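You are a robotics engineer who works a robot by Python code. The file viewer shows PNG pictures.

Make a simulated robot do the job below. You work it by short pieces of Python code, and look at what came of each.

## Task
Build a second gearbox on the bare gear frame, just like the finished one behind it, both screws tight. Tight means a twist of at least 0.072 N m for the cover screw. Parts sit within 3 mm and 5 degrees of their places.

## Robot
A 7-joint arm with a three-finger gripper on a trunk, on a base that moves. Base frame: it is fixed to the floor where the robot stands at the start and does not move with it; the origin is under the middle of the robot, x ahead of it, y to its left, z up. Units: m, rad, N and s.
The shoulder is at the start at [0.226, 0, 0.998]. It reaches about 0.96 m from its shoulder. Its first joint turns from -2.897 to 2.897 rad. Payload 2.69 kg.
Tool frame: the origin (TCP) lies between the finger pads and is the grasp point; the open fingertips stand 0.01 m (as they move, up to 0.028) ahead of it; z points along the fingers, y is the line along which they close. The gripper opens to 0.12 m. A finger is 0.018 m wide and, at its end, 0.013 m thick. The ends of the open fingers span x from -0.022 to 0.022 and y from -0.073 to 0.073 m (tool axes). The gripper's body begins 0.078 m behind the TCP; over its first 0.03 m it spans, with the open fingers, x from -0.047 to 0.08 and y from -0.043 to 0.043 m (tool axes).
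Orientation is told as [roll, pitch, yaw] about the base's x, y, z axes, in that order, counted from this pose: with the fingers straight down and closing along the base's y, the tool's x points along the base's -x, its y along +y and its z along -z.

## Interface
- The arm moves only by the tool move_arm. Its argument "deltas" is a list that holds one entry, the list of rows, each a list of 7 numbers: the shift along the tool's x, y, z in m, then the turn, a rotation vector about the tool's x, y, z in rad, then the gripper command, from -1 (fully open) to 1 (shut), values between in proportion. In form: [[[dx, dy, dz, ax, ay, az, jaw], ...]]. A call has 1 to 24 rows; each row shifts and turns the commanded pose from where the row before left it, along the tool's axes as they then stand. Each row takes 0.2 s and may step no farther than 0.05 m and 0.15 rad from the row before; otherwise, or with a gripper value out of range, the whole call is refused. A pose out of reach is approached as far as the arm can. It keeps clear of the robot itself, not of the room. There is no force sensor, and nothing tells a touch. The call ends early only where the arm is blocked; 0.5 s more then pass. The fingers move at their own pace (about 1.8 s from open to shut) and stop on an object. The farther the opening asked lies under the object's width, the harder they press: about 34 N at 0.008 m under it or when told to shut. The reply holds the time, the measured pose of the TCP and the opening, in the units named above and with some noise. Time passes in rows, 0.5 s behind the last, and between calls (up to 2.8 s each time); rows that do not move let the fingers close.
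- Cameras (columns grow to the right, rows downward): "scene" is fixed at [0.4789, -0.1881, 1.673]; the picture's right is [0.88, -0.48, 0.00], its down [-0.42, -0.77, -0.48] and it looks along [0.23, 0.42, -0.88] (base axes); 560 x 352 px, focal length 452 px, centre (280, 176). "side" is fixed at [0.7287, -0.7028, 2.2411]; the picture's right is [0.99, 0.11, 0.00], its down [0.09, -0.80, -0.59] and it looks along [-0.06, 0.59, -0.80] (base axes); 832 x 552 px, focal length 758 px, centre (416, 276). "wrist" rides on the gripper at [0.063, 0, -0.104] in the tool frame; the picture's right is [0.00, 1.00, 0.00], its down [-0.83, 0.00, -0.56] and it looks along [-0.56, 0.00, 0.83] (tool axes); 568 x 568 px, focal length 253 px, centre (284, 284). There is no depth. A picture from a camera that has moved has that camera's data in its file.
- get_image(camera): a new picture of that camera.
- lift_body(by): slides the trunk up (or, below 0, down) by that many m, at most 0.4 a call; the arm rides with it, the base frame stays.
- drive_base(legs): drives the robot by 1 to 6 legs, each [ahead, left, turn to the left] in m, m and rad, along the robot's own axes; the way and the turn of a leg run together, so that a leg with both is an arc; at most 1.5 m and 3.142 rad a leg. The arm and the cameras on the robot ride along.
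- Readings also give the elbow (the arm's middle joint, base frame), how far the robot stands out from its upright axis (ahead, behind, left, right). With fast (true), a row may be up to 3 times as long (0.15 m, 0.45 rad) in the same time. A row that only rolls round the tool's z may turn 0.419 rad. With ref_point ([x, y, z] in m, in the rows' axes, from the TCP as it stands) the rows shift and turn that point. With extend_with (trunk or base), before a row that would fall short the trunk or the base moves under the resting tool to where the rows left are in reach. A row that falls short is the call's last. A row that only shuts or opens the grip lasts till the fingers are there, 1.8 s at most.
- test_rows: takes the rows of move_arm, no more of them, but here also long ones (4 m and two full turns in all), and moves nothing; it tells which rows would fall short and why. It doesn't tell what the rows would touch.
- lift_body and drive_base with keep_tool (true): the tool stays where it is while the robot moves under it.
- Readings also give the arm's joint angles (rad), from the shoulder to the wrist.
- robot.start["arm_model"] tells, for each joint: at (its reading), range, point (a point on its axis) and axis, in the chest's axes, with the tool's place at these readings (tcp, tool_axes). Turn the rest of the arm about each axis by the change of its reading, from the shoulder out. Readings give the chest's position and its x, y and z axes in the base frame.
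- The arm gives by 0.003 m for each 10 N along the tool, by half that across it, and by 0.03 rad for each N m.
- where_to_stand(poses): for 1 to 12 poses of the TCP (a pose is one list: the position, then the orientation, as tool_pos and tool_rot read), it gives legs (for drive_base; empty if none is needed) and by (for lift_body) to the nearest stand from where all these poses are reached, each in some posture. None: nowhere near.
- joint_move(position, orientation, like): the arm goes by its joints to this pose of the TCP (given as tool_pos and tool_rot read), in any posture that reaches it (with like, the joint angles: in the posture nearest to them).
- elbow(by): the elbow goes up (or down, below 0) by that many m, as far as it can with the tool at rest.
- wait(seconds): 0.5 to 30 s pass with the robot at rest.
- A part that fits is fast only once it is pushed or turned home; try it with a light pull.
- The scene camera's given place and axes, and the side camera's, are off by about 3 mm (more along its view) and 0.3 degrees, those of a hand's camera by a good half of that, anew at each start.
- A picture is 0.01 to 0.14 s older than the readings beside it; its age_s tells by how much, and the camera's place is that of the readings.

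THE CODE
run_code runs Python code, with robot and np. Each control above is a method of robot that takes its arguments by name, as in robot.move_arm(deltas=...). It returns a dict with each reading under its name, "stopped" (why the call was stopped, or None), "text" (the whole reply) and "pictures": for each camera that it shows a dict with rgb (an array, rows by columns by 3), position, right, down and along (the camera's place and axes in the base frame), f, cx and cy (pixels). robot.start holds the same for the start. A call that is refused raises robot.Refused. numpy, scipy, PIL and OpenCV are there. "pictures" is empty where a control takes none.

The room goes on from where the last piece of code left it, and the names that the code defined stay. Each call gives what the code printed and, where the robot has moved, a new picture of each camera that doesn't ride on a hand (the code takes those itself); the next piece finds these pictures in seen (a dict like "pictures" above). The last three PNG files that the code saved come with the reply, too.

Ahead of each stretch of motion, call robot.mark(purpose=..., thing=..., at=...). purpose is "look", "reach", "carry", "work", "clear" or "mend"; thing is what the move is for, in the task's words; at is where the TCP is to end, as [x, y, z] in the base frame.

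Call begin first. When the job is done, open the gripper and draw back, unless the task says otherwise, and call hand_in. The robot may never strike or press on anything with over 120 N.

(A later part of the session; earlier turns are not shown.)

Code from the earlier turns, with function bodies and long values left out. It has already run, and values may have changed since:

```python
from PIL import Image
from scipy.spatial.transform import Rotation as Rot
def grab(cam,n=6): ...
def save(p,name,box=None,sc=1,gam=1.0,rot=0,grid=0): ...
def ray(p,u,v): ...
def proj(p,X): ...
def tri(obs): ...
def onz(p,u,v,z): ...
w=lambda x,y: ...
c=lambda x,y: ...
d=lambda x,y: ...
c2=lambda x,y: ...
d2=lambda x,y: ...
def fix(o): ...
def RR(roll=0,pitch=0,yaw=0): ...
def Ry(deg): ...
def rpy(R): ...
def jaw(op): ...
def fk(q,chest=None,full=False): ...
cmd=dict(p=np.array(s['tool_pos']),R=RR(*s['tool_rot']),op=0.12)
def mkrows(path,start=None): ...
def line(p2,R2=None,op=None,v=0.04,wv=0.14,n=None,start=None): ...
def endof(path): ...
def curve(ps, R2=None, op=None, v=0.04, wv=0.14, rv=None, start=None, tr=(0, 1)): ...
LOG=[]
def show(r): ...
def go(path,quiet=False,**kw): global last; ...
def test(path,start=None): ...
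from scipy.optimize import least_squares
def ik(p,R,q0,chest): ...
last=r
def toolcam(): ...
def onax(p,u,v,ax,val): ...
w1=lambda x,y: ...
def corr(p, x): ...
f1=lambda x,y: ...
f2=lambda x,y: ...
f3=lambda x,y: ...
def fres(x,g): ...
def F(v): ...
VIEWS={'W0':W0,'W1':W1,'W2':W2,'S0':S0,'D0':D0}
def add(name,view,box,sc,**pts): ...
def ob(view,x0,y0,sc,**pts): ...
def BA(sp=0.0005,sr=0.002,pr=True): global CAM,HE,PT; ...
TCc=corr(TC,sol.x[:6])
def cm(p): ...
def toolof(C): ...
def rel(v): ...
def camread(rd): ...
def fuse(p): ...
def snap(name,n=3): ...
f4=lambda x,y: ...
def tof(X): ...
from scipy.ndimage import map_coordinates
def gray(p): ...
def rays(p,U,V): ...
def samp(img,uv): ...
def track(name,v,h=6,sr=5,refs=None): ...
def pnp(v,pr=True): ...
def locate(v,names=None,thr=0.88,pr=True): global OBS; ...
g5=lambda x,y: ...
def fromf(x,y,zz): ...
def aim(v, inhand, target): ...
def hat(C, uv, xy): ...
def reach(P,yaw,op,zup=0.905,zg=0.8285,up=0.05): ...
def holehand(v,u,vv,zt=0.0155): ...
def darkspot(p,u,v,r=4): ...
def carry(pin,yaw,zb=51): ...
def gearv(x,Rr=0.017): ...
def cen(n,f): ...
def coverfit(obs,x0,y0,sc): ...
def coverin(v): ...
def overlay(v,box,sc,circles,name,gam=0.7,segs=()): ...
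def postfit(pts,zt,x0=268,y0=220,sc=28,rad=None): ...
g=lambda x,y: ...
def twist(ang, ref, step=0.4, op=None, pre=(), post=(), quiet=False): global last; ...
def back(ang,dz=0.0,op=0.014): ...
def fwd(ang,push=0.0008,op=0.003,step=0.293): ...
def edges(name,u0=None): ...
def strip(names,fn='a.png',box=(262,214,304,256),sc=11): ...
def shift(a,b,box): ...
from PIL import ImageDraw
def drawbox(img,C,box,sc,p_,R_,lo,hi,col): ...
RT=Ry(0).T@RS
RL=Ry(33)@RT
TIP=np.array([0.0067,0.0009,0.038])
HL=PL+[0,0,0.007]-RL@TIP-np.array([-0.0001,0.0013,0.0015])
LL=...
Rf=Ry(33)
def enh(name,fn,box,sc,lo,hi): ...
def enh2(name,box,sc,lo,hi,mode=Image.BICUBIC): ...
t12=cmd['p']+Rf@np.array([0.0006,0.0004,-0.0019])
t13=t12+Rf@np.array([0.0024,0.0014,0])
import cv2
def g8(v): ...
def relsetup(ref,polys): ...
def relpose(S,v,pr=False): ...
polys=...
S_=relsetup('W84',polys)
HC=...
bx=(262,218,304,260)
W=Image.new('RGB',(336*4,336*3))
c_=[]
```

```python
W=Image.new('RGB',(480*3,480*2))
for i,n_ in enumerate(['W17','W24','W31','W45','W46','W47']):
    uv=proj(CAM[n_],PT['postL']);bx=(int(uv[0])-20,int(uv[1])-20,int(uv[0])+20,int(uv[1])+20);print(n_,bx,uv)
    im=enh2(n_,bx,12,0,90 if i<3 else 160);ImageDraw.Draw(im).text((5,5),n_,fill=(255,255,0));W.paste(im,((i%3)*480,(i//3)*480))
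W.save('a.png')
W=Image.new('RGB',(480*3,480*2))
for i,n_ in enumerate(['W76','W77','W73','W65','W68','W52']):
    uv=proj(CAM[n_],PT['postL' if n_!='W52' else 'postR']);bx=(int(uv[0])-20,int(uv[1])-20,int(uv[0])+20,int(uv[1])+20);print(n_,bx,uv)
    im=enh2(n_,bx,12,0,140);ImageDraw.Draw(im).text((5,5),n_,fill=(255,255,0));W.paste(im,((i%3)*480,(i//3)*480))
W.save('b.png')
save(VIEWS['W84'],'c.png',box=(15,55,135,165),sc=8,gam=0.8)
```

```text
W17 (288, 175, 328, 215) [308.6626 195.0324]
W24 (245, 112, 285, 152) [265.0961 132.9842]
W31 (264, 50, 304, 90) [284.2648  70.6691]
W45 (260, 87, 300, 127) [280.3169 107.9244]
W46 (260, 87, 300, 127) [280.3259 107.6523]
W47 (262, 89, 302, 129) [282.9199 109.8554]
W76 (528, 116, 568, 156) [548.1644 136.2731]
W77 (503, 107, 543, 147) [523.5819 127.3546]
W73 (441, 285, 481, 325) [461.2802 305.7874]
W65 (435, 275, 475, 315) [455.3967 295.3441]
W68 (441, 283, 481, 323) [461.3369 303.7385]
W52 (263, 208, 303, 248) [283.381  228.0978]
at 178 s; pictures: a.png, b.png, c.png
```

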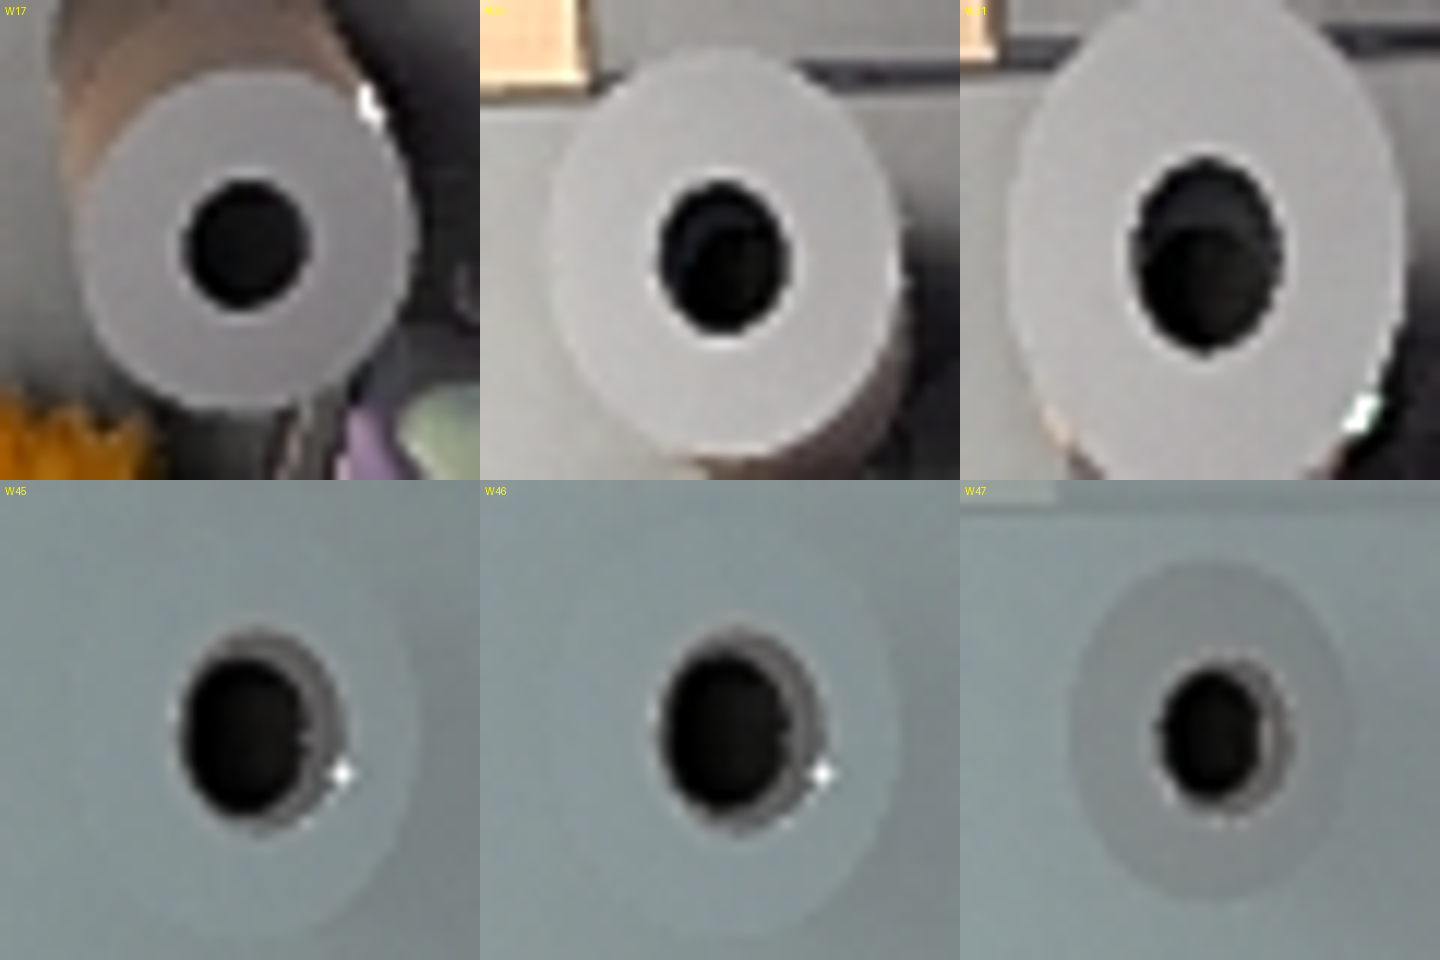

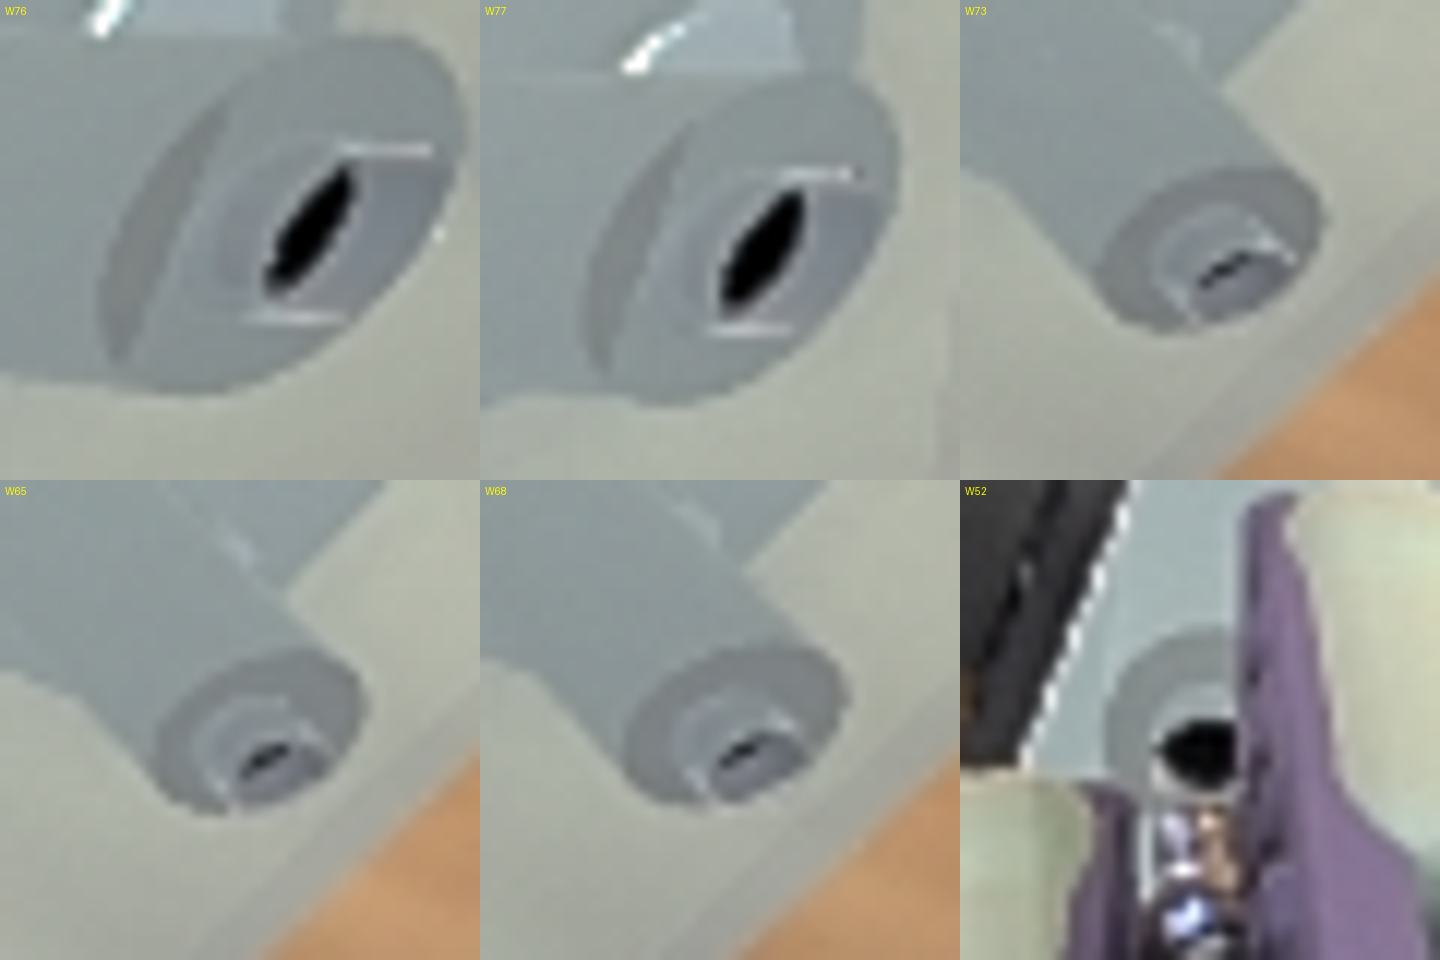

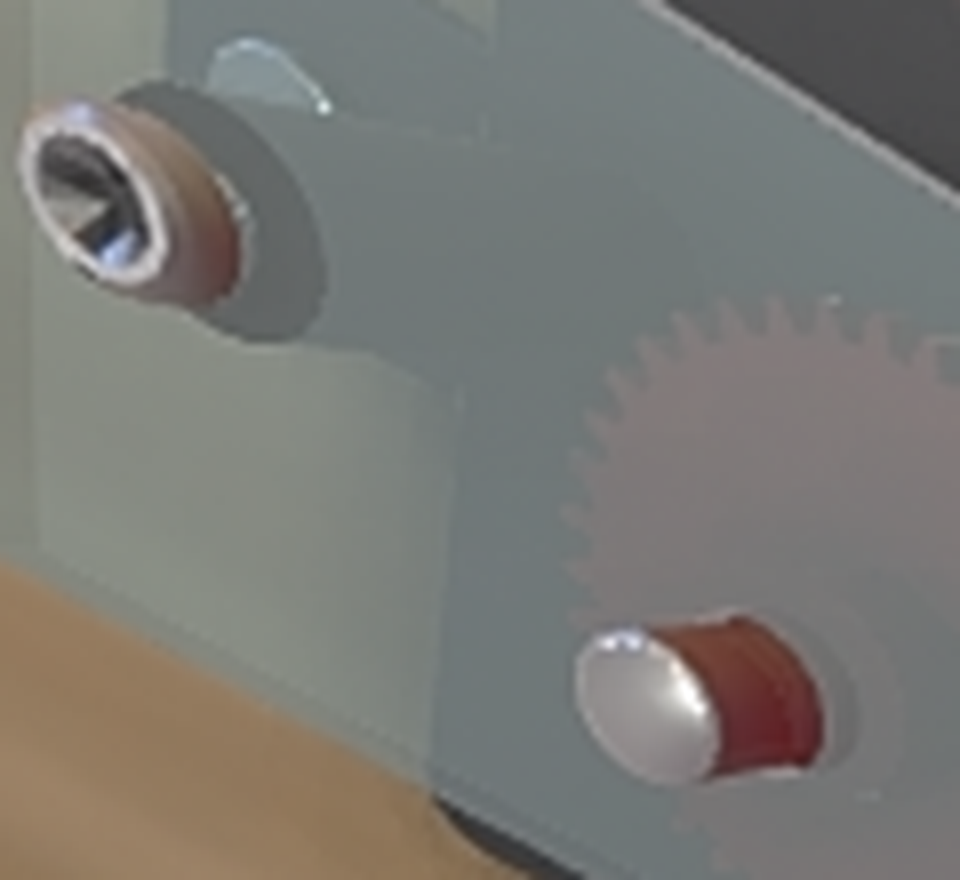

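```python
def circ(C,c,r,n=48): 
    t=np.linspace(0,2*np.pi,n+1);return proj(C,np.array(c)+r*np.c_[np.cos(t),np.sin(t),0*t])
def tile(n_,X,h,sc,lo,hi,circs=()):
    uv=proj(CAM[n_],X);bx=(int(uv[0])-h,int(uv[1])-h,int(uv[0])+h,int(uv[1])+h)
    im=enh2(n_,bx,sc,lo,hi);d_=ImageDraw.Draw(im);d_.text((5,5),n_+str(bx),fill=(255,255,0))
    for c,r,col in circs:
        q=(circ(CAM[n_],c,r)-bx[:2])*sc;d_.line([tuple(a) for a in q],fill=col)
    return im
locate('W81',['bk1','bk2','bk3','mp']);locate('W80',['bk1','bk2','bk3','mp'])
h2=np.array([0.9225,0.0517,0.811]);h1=np.array([0.8938,0.0654,0.811])
W=Image.new('RGB',(480*3,480*2))
for i,(n_,X) in enumerate([('W81',h2),('W81',h1),('W51',h1),('W64',h2+[0,0,0.005]),('W64',h1),('W76',h2+[0,0,0.005])]):
    W.paste(tile(n_,X,12 if i!=3 else 16,20 if i!=3 else 15,0,100 if i<3 else 140),((i%3)*480,(i//3)*480))
    print(n_,'px per mm of height',(proj(CAM[n_],X+[0,0,0.001])-proj(CAM[n_],X)))
W.save('a.png')
```

```text
W81 n 3 [ 0.3  0.6 -0.5  0.2  0.1  1.8] {'bk1': 0.77, 'bk3': 0.5, 'mp': 0.16}
  TCP in frame [ 184.16 -128.6    70.24] [-3.19 -0.28 -0.07] off cmd [-0.37  1.17  1.19] dropped []
W80 n 2 [ 0.3 -0.4 -0.   0.8 -0.3  1.4] {'bk3': 0.09, 'mp': 0.07}
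  TCP in frame [ 187.65 -133.36   44.27] [-3.22 -0.18 -0.05] off cmd [-0.67  2.03  1.17] dropped []
W81 px per mm of height [-0.1189  0.5284]
W81 px per mm of height [-0.0096  0.335 ]
W51 px per mm of height [-0.0276  0.5492]
W64 px per mm of height [-1.1937  0.6642]
W64 px per mm of height [-0.9532  0.6344]
W76 px per mm of height [0.0025 0.8632]
at 178 s; pictures: a.png
```

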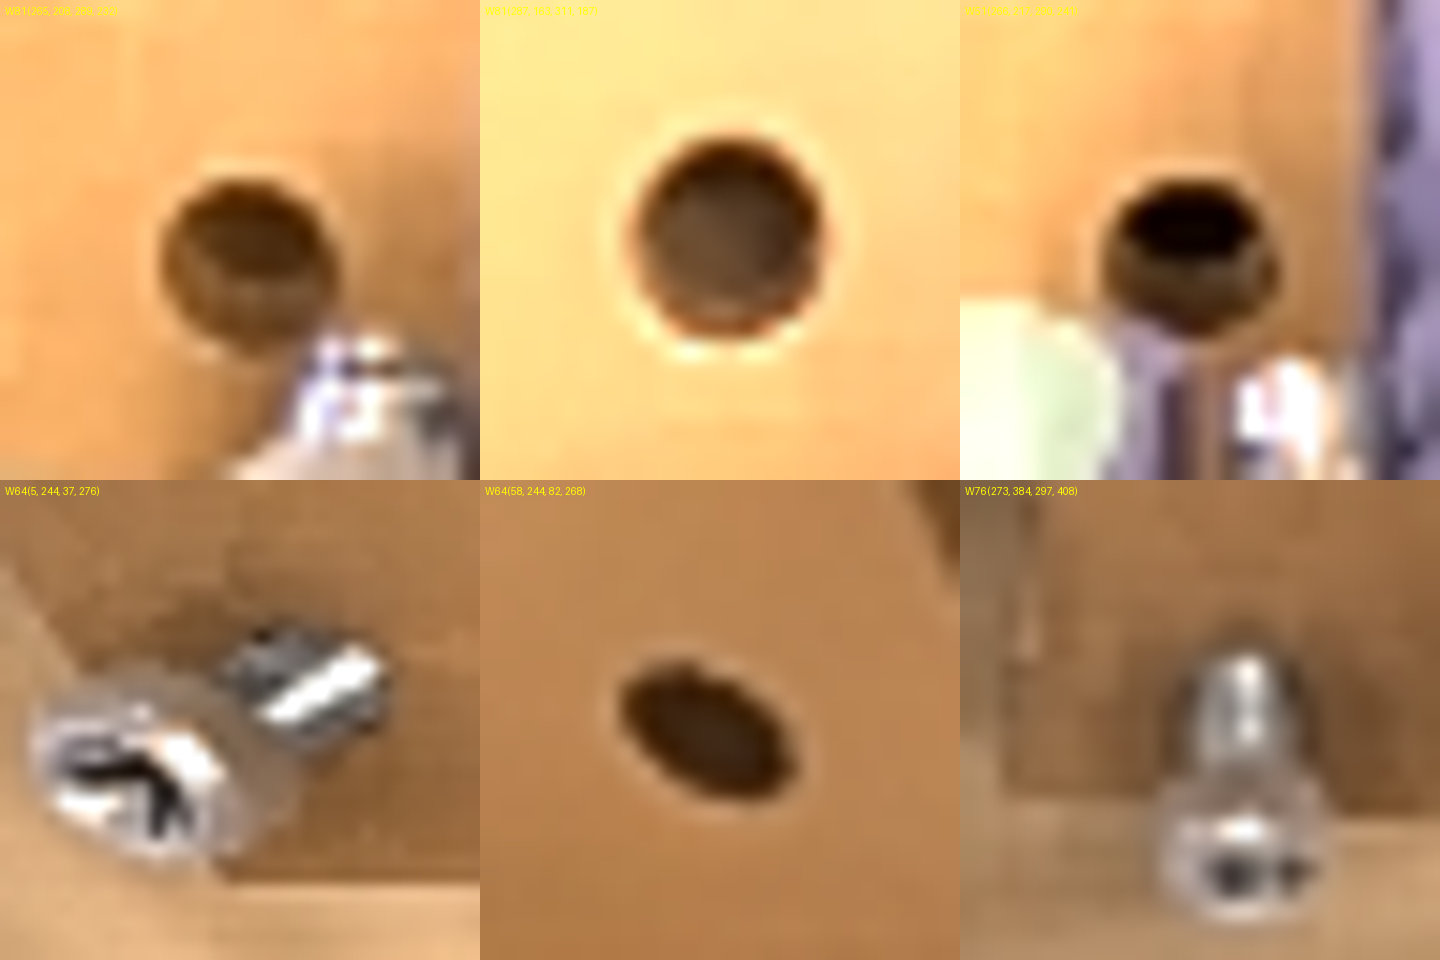

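```python
RC={v:relpose(S_,v) for v in ['W%d'%i for i in range(82,94)]}
def fitpost(v,C,a0,a1,r=0.006,zp=0.8417,x0=(0.7326,0.245),sgn=1):
    G=VIEWS[v]['rgb'].mean(2);t=np.radians(np.linspace(a0,a1,60))
    dirs=np.outer(np.cos(t),Rf[:,0])+np.outer(np.sin(t),Rf[:,1])
    def sc(c):
        c=np.array([c[0],c[1],zp]);a=proj(C,c+dirs*(r+0.0004))-.5;b=proj(C,c+dirs*(r-0.0004))-.5
        return sgn*np.mean(map_coordinates(G,[a[:,1],a[:,0]],order=1)-map_coordinates(G,[b[:,1],b[:,0]],order=1))
    best=max(((sc((x0[0]+i*5e-5,x0[1]+j*5e-5)),i,j) for i in range(-30,31) for j in range(-30,31)))
    c=np.array([x0[0]+best[1]*5e-5,x0[1]+best[2]*5e-5,zp]);return c,round(best[0],1)
for v,a0,a1 in [('W92',-105,20),('W89',-105,5),('W82',-80,0),('W88',-80,0)]:
    for r_ in (0.00585,0.006):
        c,s_=fitpost(v,RC[v],a0,a1,r_);pp,Rr=toolof(RC['W93']);print(v,r_,np.round(c,5),s_,'in W93 tool',np.round(Rr.T@(c-pp)*1e3,2))
# tip from its rim and highlight
for v,u_,v_ in [('W85',284.1,224.62),('W92',285.0,221.8),('W93',284.8,221.8)]:
    print(v,np.round(onax(TCc,u_,v_,2,0.0416)*1e3-[2.25,0,0],2))
W=Image.new('RGB',(480*3,480))
for i,v in enumerate(['W85','W92','W93']):
    CAM[v]=RC[v];W.paste(tile(v,c+[0,0,0.003],15,16,20,130,[(c,0.006,(255,0,0)),(c,0.00225,(0,255,0))]),(480*i,0))
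W.save('a.png')
```

```text
W92 0.00585 [0.7331 0.2447 0.8417] 14.9 in W93 tool [ 6.62  2.19 42.19]
W92 0.006 [0.7331 0.2449 0.8417] 14.8 in W93 tool [ 6.47  2.33 42.18]
W89 0.00585 [0.7331 0.2447 0.8417] 15.0 in W93 tool [ 6.59  2.23 42.18]
W89 0.006 [0.7331 0.2449 0.8417] 14.8 in W93 tool [ 6.51  2.36 42.18]
W82 0.00585 [0.733  0.2448 0.8417] 15.5 in W93 tool [ 6.65  2.33 42.18]
W82 0.006 [0.7331 0.245  0.8417] 15.5 in W93 tool [ 6.48  2.4  42.18]
W88 0.00585 [0.7329 0.2447 0.8417] 15.0 in W93 tool [ 6.72  2.31 42.18]
W88 0.006 [0.733  0.2449 0.8417] 14.9 in W93 tool [ 6.59  2.41 42.17]
W85 [ 5.68  1.05 41.6 ]
W92 [ 7.4   1.56 41.6 ]
W93 [ 7.4   1.45 41.6 ]
at 178 s; pictures: a.png
```

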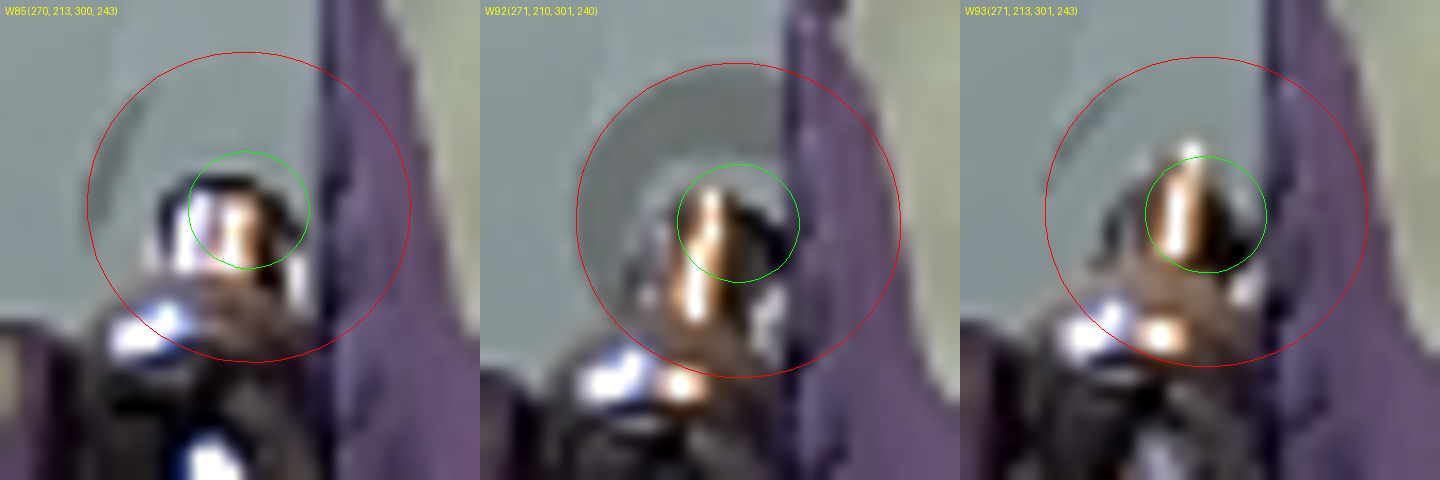

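```python
PAX=np.array([0.73308,0.24492,0.8417])
def chk(name,tipv=None):
    snap(name,12);locate(name,LL[:10],pr=False);C=relpose(S_,name);RC[name]=C;CAM[name]=C;pp,Rr=toolof(C)
    print(name,'TCP',tof(pp),np.round(np.degrees(rpy(Rr)),2),'post axis in tool',np.round(Rr.T@(PAX-pp)*1e3,2),'cmd',np.round(Rf.T@(cmd['p']-HL)*1e3,2),'act',np.round(Rf.T@(pp+Rr@TIP-HL-RL@TIP)*1e3,2))
    W=Image.new('RGB',(1440,720));W.paste(tile(name,PAX+[0,0,0.008],20,18,20,130),(0,0));W.paste(tile(name,PAX+[0,0,0.008],20,18,20,130,[(PAX,0.006,(255,0,0)),(PAX,0.00225,(0,255,0))]),(720,0));W.save('a.png')
t14=HL+Rf@np.array([-0.0019,0.0003,0.0052])
go([(t14,RL,0.003)])
chk('W94')
```

```text
t 178.2 pos [0.7382 0.2503 0.8834] rot [-3.21 -0.06 33.23] op 0.0089 stop None
  err mm [-1.1  0.6  0.5] deg [ 0.02 -0.05  0.23] q [0.93, 1.784, -1.358, 2.101, -1.323, 1.674, -2.517] chest [0.2357, 0.1971, 0.9974]
  TCP in frame [ 6.79 70.9  81.79] [-3.08 -0.03 33.11] off cmd [-0.19  0.35  0.9 ] dropped []
W94 TCP [ 6.85 70.94 81.88] [-3.07 -0.03 33.13] post axis in tool [ 7.92  1.28 42.17] cmd [-1.9  0.3  5.2] act [-2.03  0.77  4.21]
at 178 s; pictures: scene, side, a.png
```

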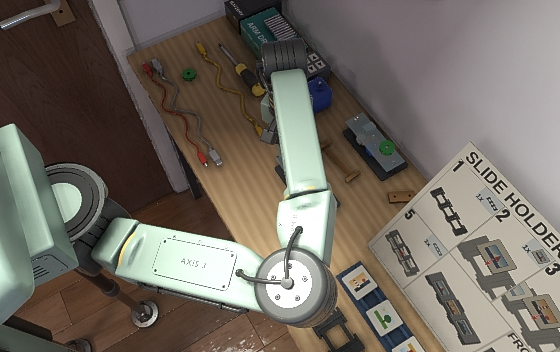

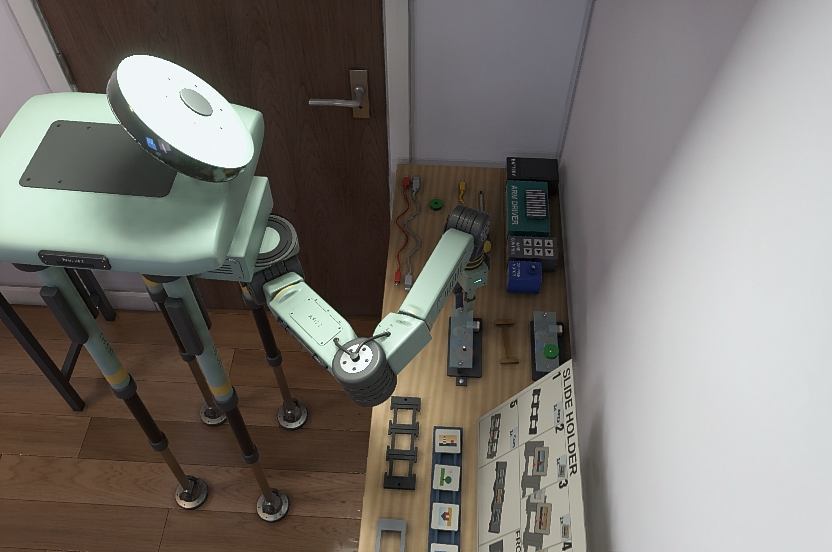

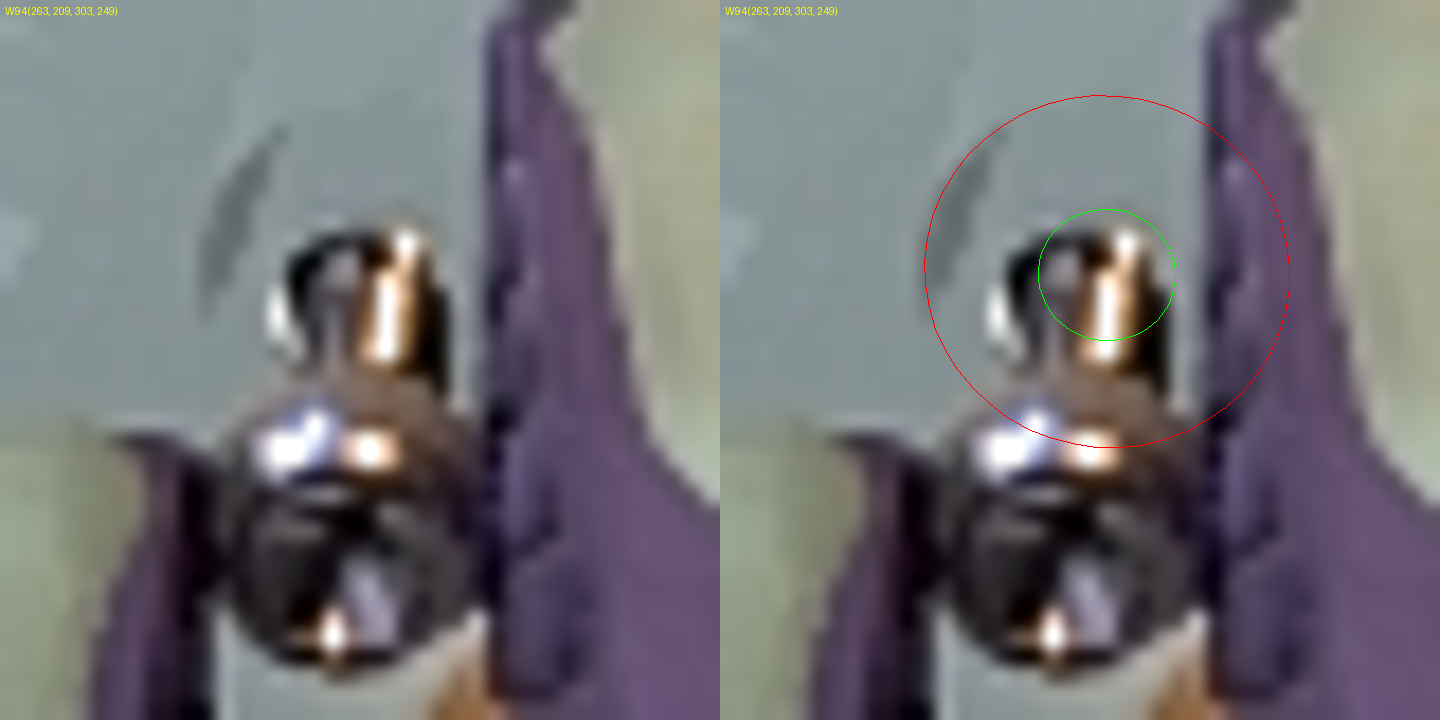

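```python
t15=cmd['p']+Rf@np.array([0.0008,0,-0.0002])
go([(t15,RL,0.003),(t15+Rf@np.array([0.0001,-0.0001,0.0012]),RL,0.003),(t15+Rf@np.array([0.0003,-0.0001,0.0026]),RL,0.003)])
chk('W95')
```

```text
t 179.1 pos [0.7386 0.2494 0.8802] rot [-3.27 -0.06 33.12] op 0.0089 stop None
  err mm [ 0.2  0.4 -0.3] deg [-0.02 -0.08  0.12] q [0.934, 1.782, -1.36, 2.108, -1.328, 1.67, -2.515] chest [0.2358, 0.1971, 0.9974]
  TCP in frame [ 6.12 70.52 79.74] [-3.14 -0.14 33.04] off cmd [0.03 0.63 1.25] dropped []
W95 TCP [ 6.05 70.42 80.03] [-3.06 -0.19 33.08] post axis in tool [ 7.08  1.2  40.3 ] cmd [-0.8  0.2  7.6] act [-1.18  0.75  6.09]
at 179 s; pictures: scene, side, a.png
```

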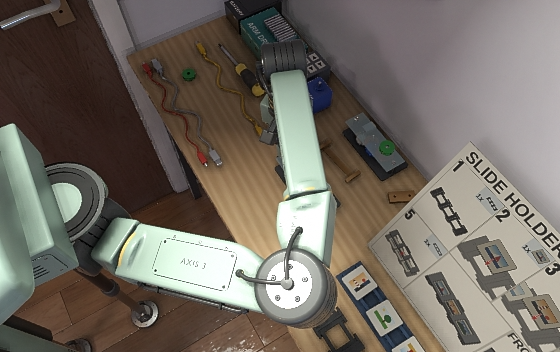

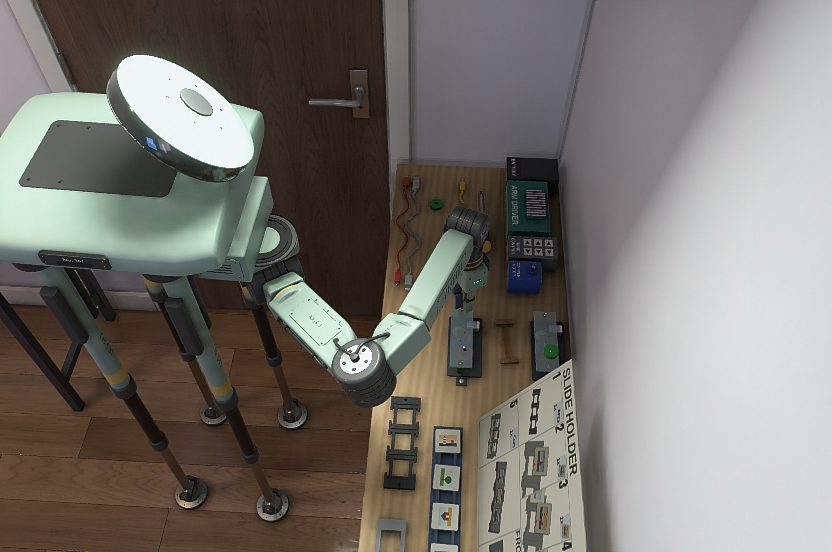

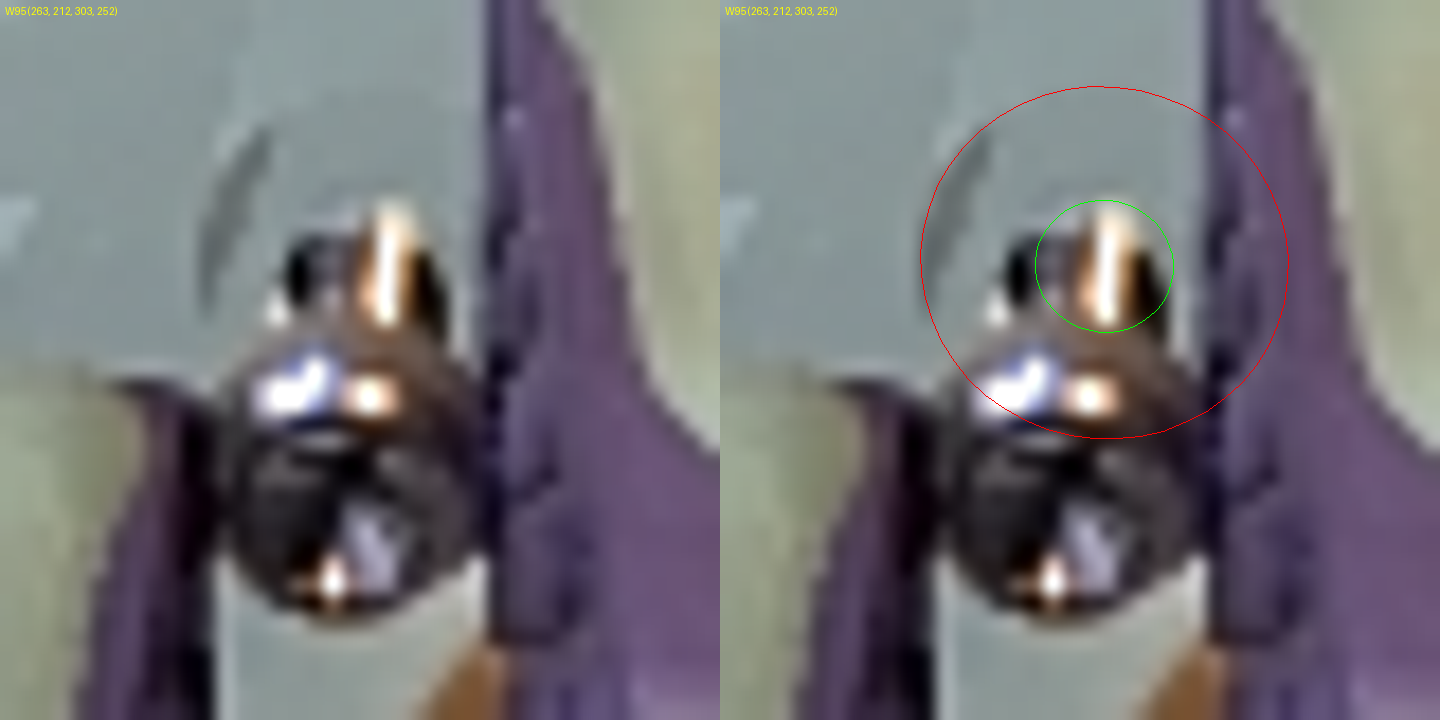

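```python
robot.mark(purpose='carry',thing='second cover screw',at=[float(x) for x in cmd['p']-[0,0,0.005]])
HP=np.array([0.0055,0.0001,0.0255]);h0=cmd['p']+cmd['R']@HP
pa=[]
for f_,dd in [(0.3,(0.0010,0.0002,0.0010)),(0.7,(0.0017,0.0004,0.0028)),(1.0,(0.0018,0.0004,0.0048))]:
    R_=Rf@Rot.from_rotvec(Rot.from_matrix(RT).as_rotvec()*(1-f_)).as_matrix()
    pa.append((h0+Rf@np.array(dd)-R_@HP,R_,0.003))
go(pa)
chk('W96')
```

```text
t 180.0 pos [0.7373 0.2473 0.8758] rot [-0.17 -0.23 33.06] op 0.0089 stop None
  err mm [-0.2  0.2  0.1] deg [-0.02 -0.29  0.06] q [0.953, 1.752, -1.358, 2.1, -1.312, 1.658, -2.541] chest [0.2357, 0.1972, 0.9974]
  TCP in frame [ 5.15 69.06 75.55] [-0.17 -0.41 32.94] off cmd [0.08 0.97 1.82] dropped []
W96 TCP [ 5.32 69.02 75.81] [-0.22 -0.29 33.06] post axis in tool [ 5.79  0.02 36.08] cmd [ 1.   -0.82 12.37] act [ 0.08  1.79 10.33]
at 180 s; pictures: scene, side, a.png
```

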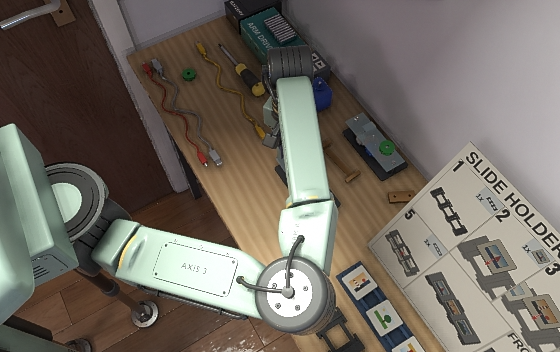

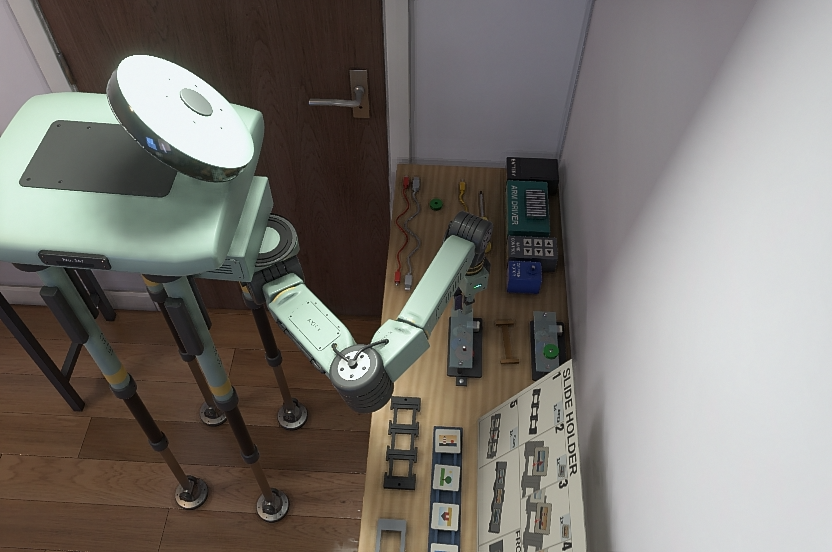

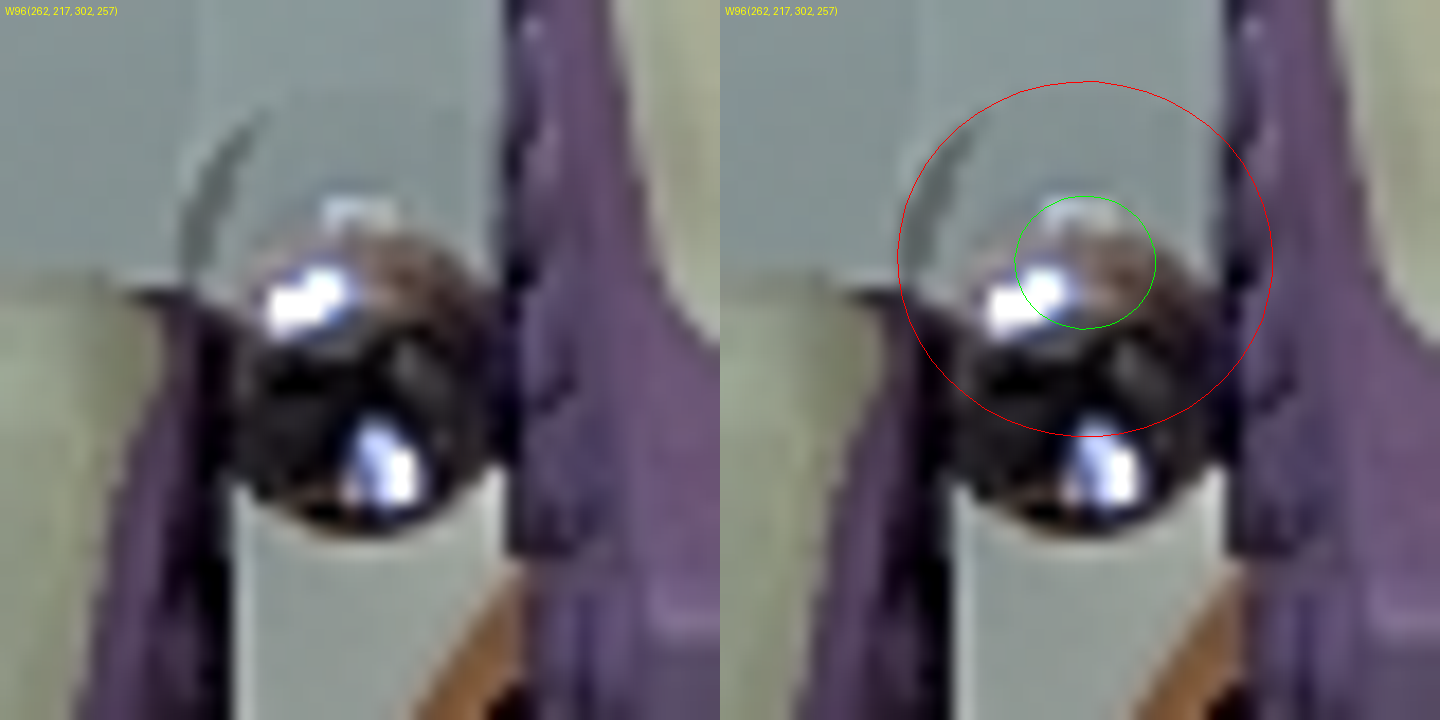

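```python
def twist2(ang,ref,step=0.3,op=None,pre=(),post=(),quiet=False):
    # pre/post: lists of (shift in tool axes, opening)
    global last
    n=int(np.ceil(abs(ang)/step-1e-9));op=cmd['op'] if op is None else op
    f3=lambda d:[float(x) for x in d]
    rows=[f3(d)+[0,0,0,jaw(o)] for d,o in pre]+[[0,0,0,0,0,float(ang/n),jaw(op)] for i in range(n)]+[f3(d)+[0,0,0,jaw(o)] for d,o in post]
    ref=np.array(ref,float)
    r=robot.move_arm(deltas=[rows],ref_point=f3(ref));last=r
    R2=cmd['R']@Rot.from_euler('z',ang).as_matrix()
    c0=cmd['p']+cmd['R']@(ref+sum((np.array(d,float) for d,o in pre),np.zeros(3)))+R2@sum((np.array(d,float) for d,o in post),np.zeros(3))
    cmd.update(p=c0-R2@ref,R=R2,op=post[-1][1] if post else op);LOG.append((dict(cmd),{k:v for k,v in r.items() if k!='pictures'}))
    if r['stopped']: print(r['text'])
    if not quiet: show(r)
    return r
robot.mark(purpose='work',thing='second cover screw',at=[0.7375,0.2471,0.8712])
twist2(5.34,(0.0058,0,0),step=0.3,op=0.003,pre=[((-0.00065,-0.0001,0.0015),0.003)])
p=snap('W97',8)
save(p,'w.png',sc=1.6);save(p,'wz.png',box=(262,214,304,256),sc=20,gam=0.8)
print(cmd['p'])
```

```text
t 184.3 pos [0.7329 0.2503 0.8766] rot [ 0.    0.23 86.57] op 0.0089 stop None
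  err mm [-0.6  0.3  2.4] deg [-0.23  0.01 -0.47] q [0.979, 1.936, -1.461, 2.108, -1.203, 1.48, 2.763] chest [0.2343, 0.1981, 0.9995]
[0.7335 0.25   0.8742]
at 184 s; pictures: scene, side, w.png, wz.png
```

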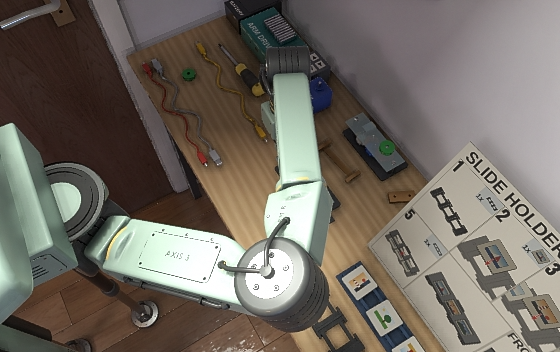

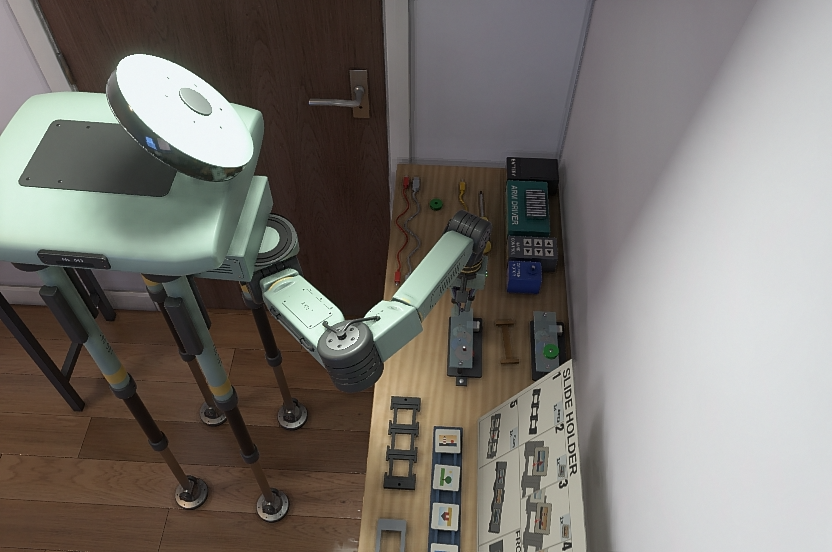

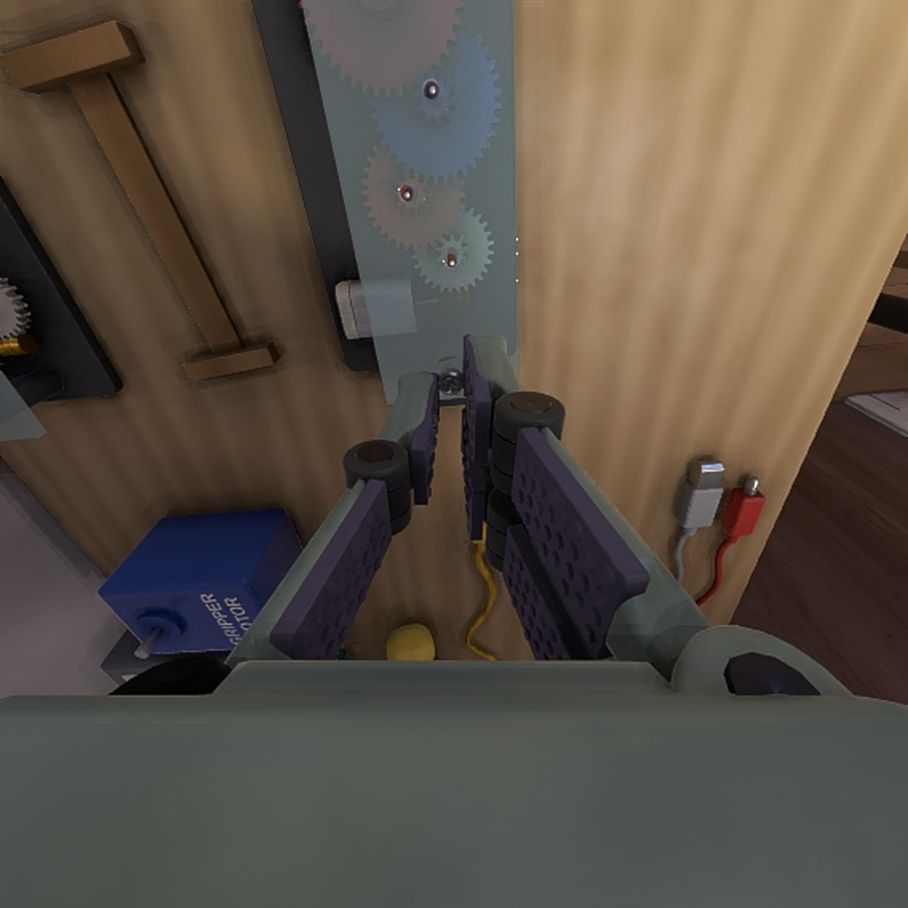

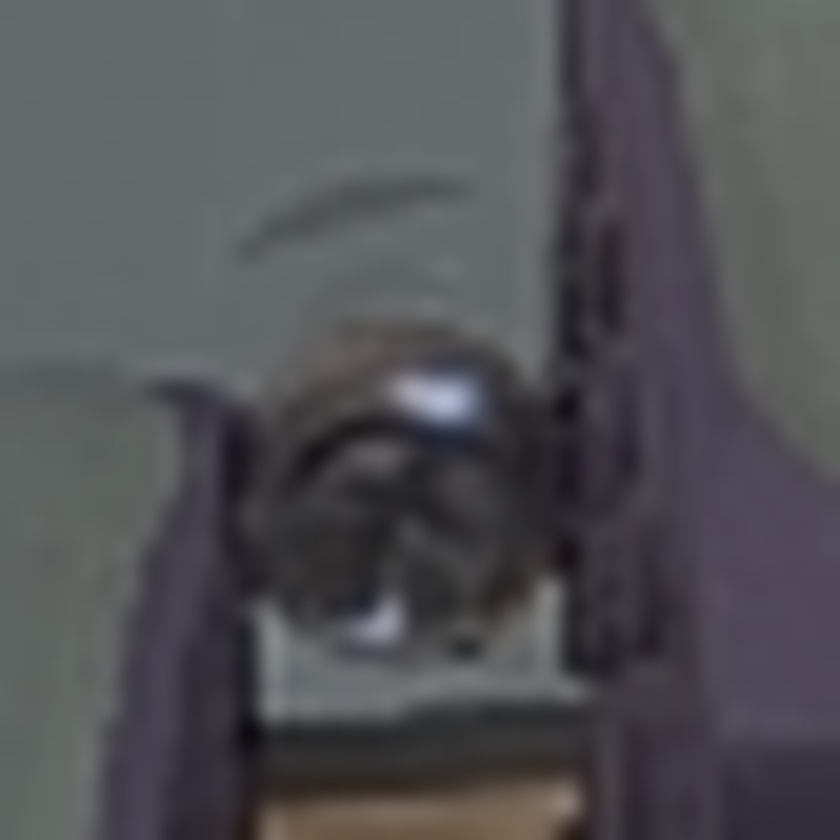

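```python
PL2=np.array([0.0063,0,0])
twist2(-5.55,PL2,0.31,op=0.014,pre=[((0,0,-0.0005),0.014),((-0.0005,0,0),0.014)])
def headz(name,C):
    # height of the head's top rim from its far edge in the picture
    g=VIEWS[name]['rgb'].mean(2);uc=proj(C,PAX+[0,0,0.008])[0];vs=[]
    for u in range(int(uc)-2,int(uc)+3):
        col=g[:,u];bg=np.median(col[251:254]);j=250
        while j>232 and col[j]>0.86*bg: j-=1
        dv=np.diff(col);i=j-1+np.argmax(dv[j-1:j+2]);a,b,c_=dv[i-1:i+2];vs.append(i+1+0.5*(a-c_)/(a-2*b+c_))
    vv=np.sort(vs)[-4:].mean();ax=cm(C)[:,0]*0;pp,Rr=toolof(C)
    zs=np.linspace(0.843,0.858,151);pv=[proj(C,np.r_[PAX[:2],zz]-Rr[:,0]*0.0045)[1] for zz in zs]
    return round((np.interp(vv,pv,zs)-0.802)*1e3,2)
def chk2(name):
    snap(name,8);locate(name,LL[:10],pr=False);C=relpose(S2_,name) if 'S2_' in globals() else CAM[name];CAM[name]=C;pp,Rr=toolof(C)
    print(name,'TCP',tof(pp),'axis in tool',np.round(Rr.T@(PAX-pp)*1e3,2),'head rim z',headz(name,C))
print('W96 rim',headz('W96',RC['W96']))
chk2('W98')
save(VIEWS['W98'],'w.png',sc=1.6);strip(['W96','W97','W98'])
```

```text
t 189.6 pos [0.7371 0.2484 0.8741] rot [ 0.11  0.06 45.03] op 0.0137 stop None
  err mm [-0.6 -0.3 -0.6] deg [0.04 0.12 0.  ] q [0.934, 1.682, -1.321, 2.094, -1.346, 1.726, -2.733] chest [0.2352, 0.1971, 0.9975]
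W96 rim 50.42
few points
W98 TCP [ 4.29 68.97 73.57] axis in tool [ 4.79  0.33 33.86] head rim z 47.51
at 190 s; pictures: scene, side, w.png, a.png
```

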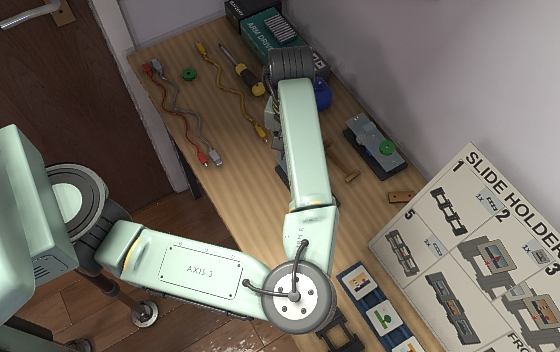

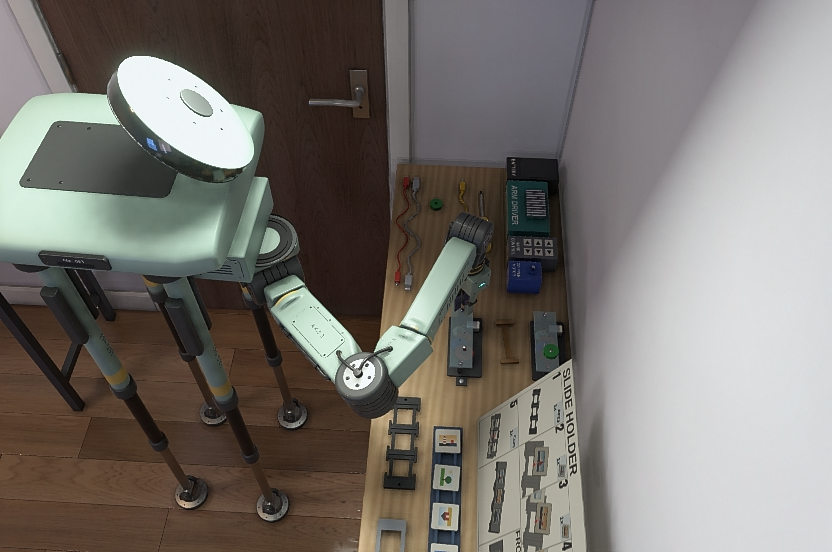

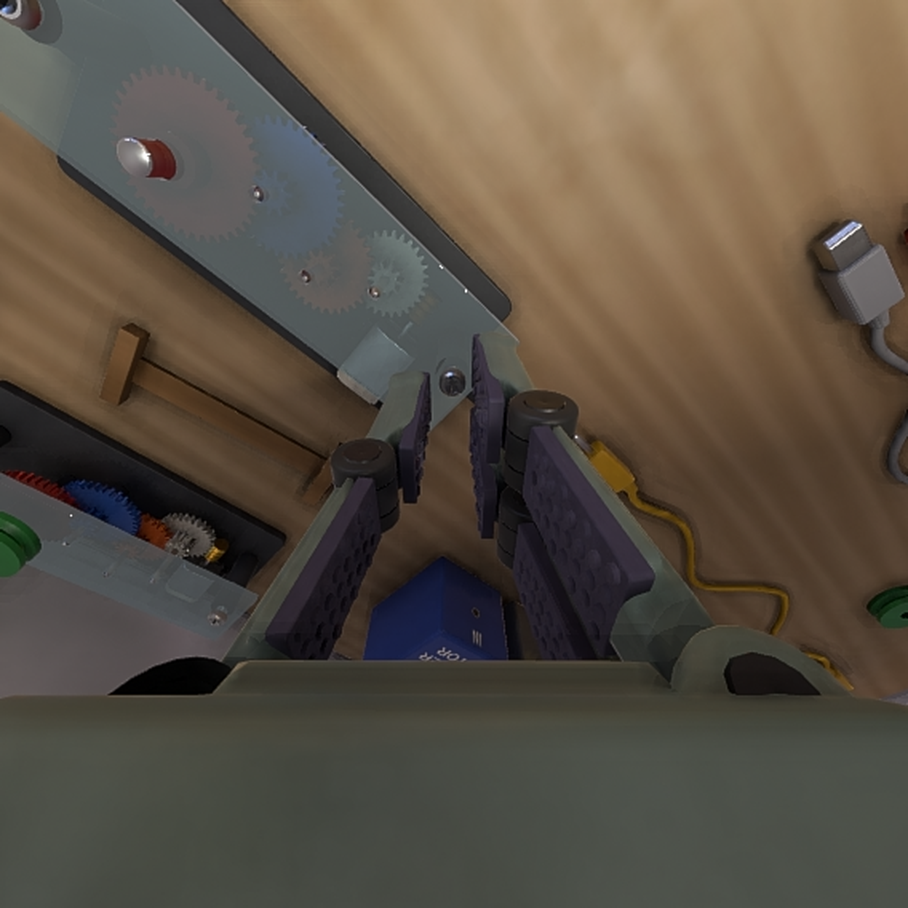

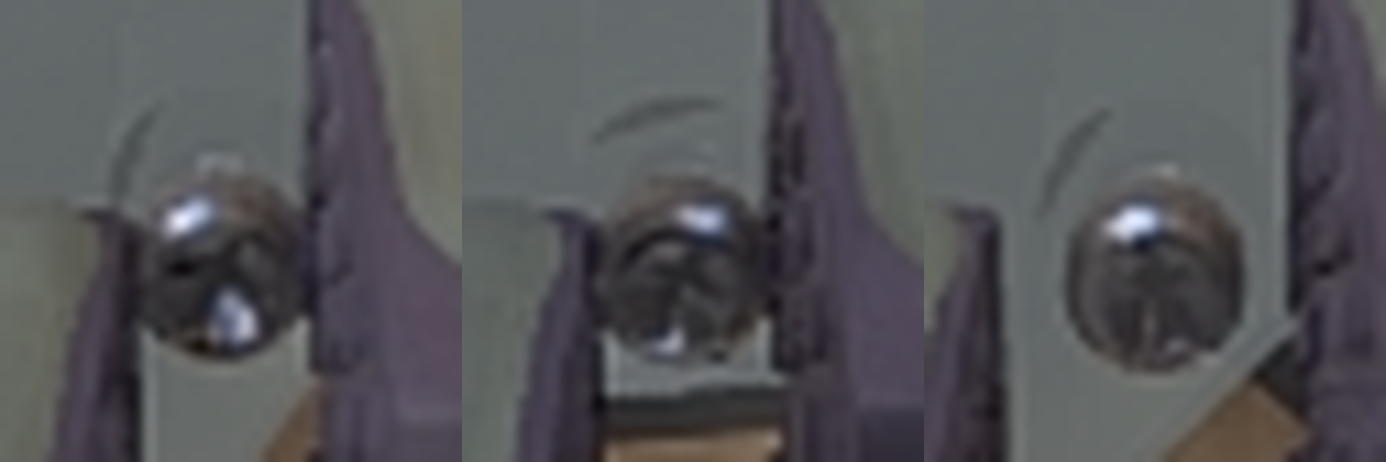

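```python
C=relpose(S_,'W98',True);CAM['W98']=C;pp,Rr=toolof(C)
print(tof(pp),np.degrees(rpy(Rr)),'axis in tool',np.round(Rr.T@(PAX-pp)*1e3,2),'rim',headz('W98',C))
polys2=[([(50,150),(80,150),(80,185),(50,185)],0.8045),([(490,285),(520,285),(520,325),(490,325)],0.8045),([(247,182),(269,182),(269,204),(247,204)],0.847),([(294,265),(316,265),(316,287),(294,287)],0.847),([(364,281),(386,281),(386,303),(364,303)],0.847),
([(110,130),(185,130),(185,185),(110,185)],0.852),([(100,320),(155,320),(135,410),(95,410)],0.809),([(620,440),(800,590),(790,640),(690,600),(640,520)],0.807),([(810,215),(900,215),(900,340),(810,340)],0.811),([(12,515),(45,515),(45,580),(12,580)],0.855),([(70,475),(230,510),(235,570),(70,520)],0.82),([(335,325),(415,325),(385,380),(335,385)],0.828),([(860,580),(895,580),(895,635),(860,635)],0.812),([(260,520),(295,520),(295,550),(260,550)],0.805),([(200,605),(230,605),(230,630),(200,630)],0.847)]
S2_=relsetup('W98',polys2);print(len(S2_[1]))
W=Image.new('RGB',(960,480));W.paste(tile('W98',PAX+[0,0,0.008],20,12,20,130,[(PAX,0.006,(255,0,0))]),(0,0));W.paste(tile('W98',PT['pin2'],40,6,20,130,[(PT[k],0.0015,(255,0,0)) for k in('pin1','pin2','pin3')]),(480,0));W.save('a.png')
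```

```text
W98 77 median res 16.236
[ 6.43 74.06 74.69] [-2.944   0.5243 41.1877] axis in tool [ 9.25 -0.76 35.17] rim 56.0
100
at 190 s; pictures: a.png
```

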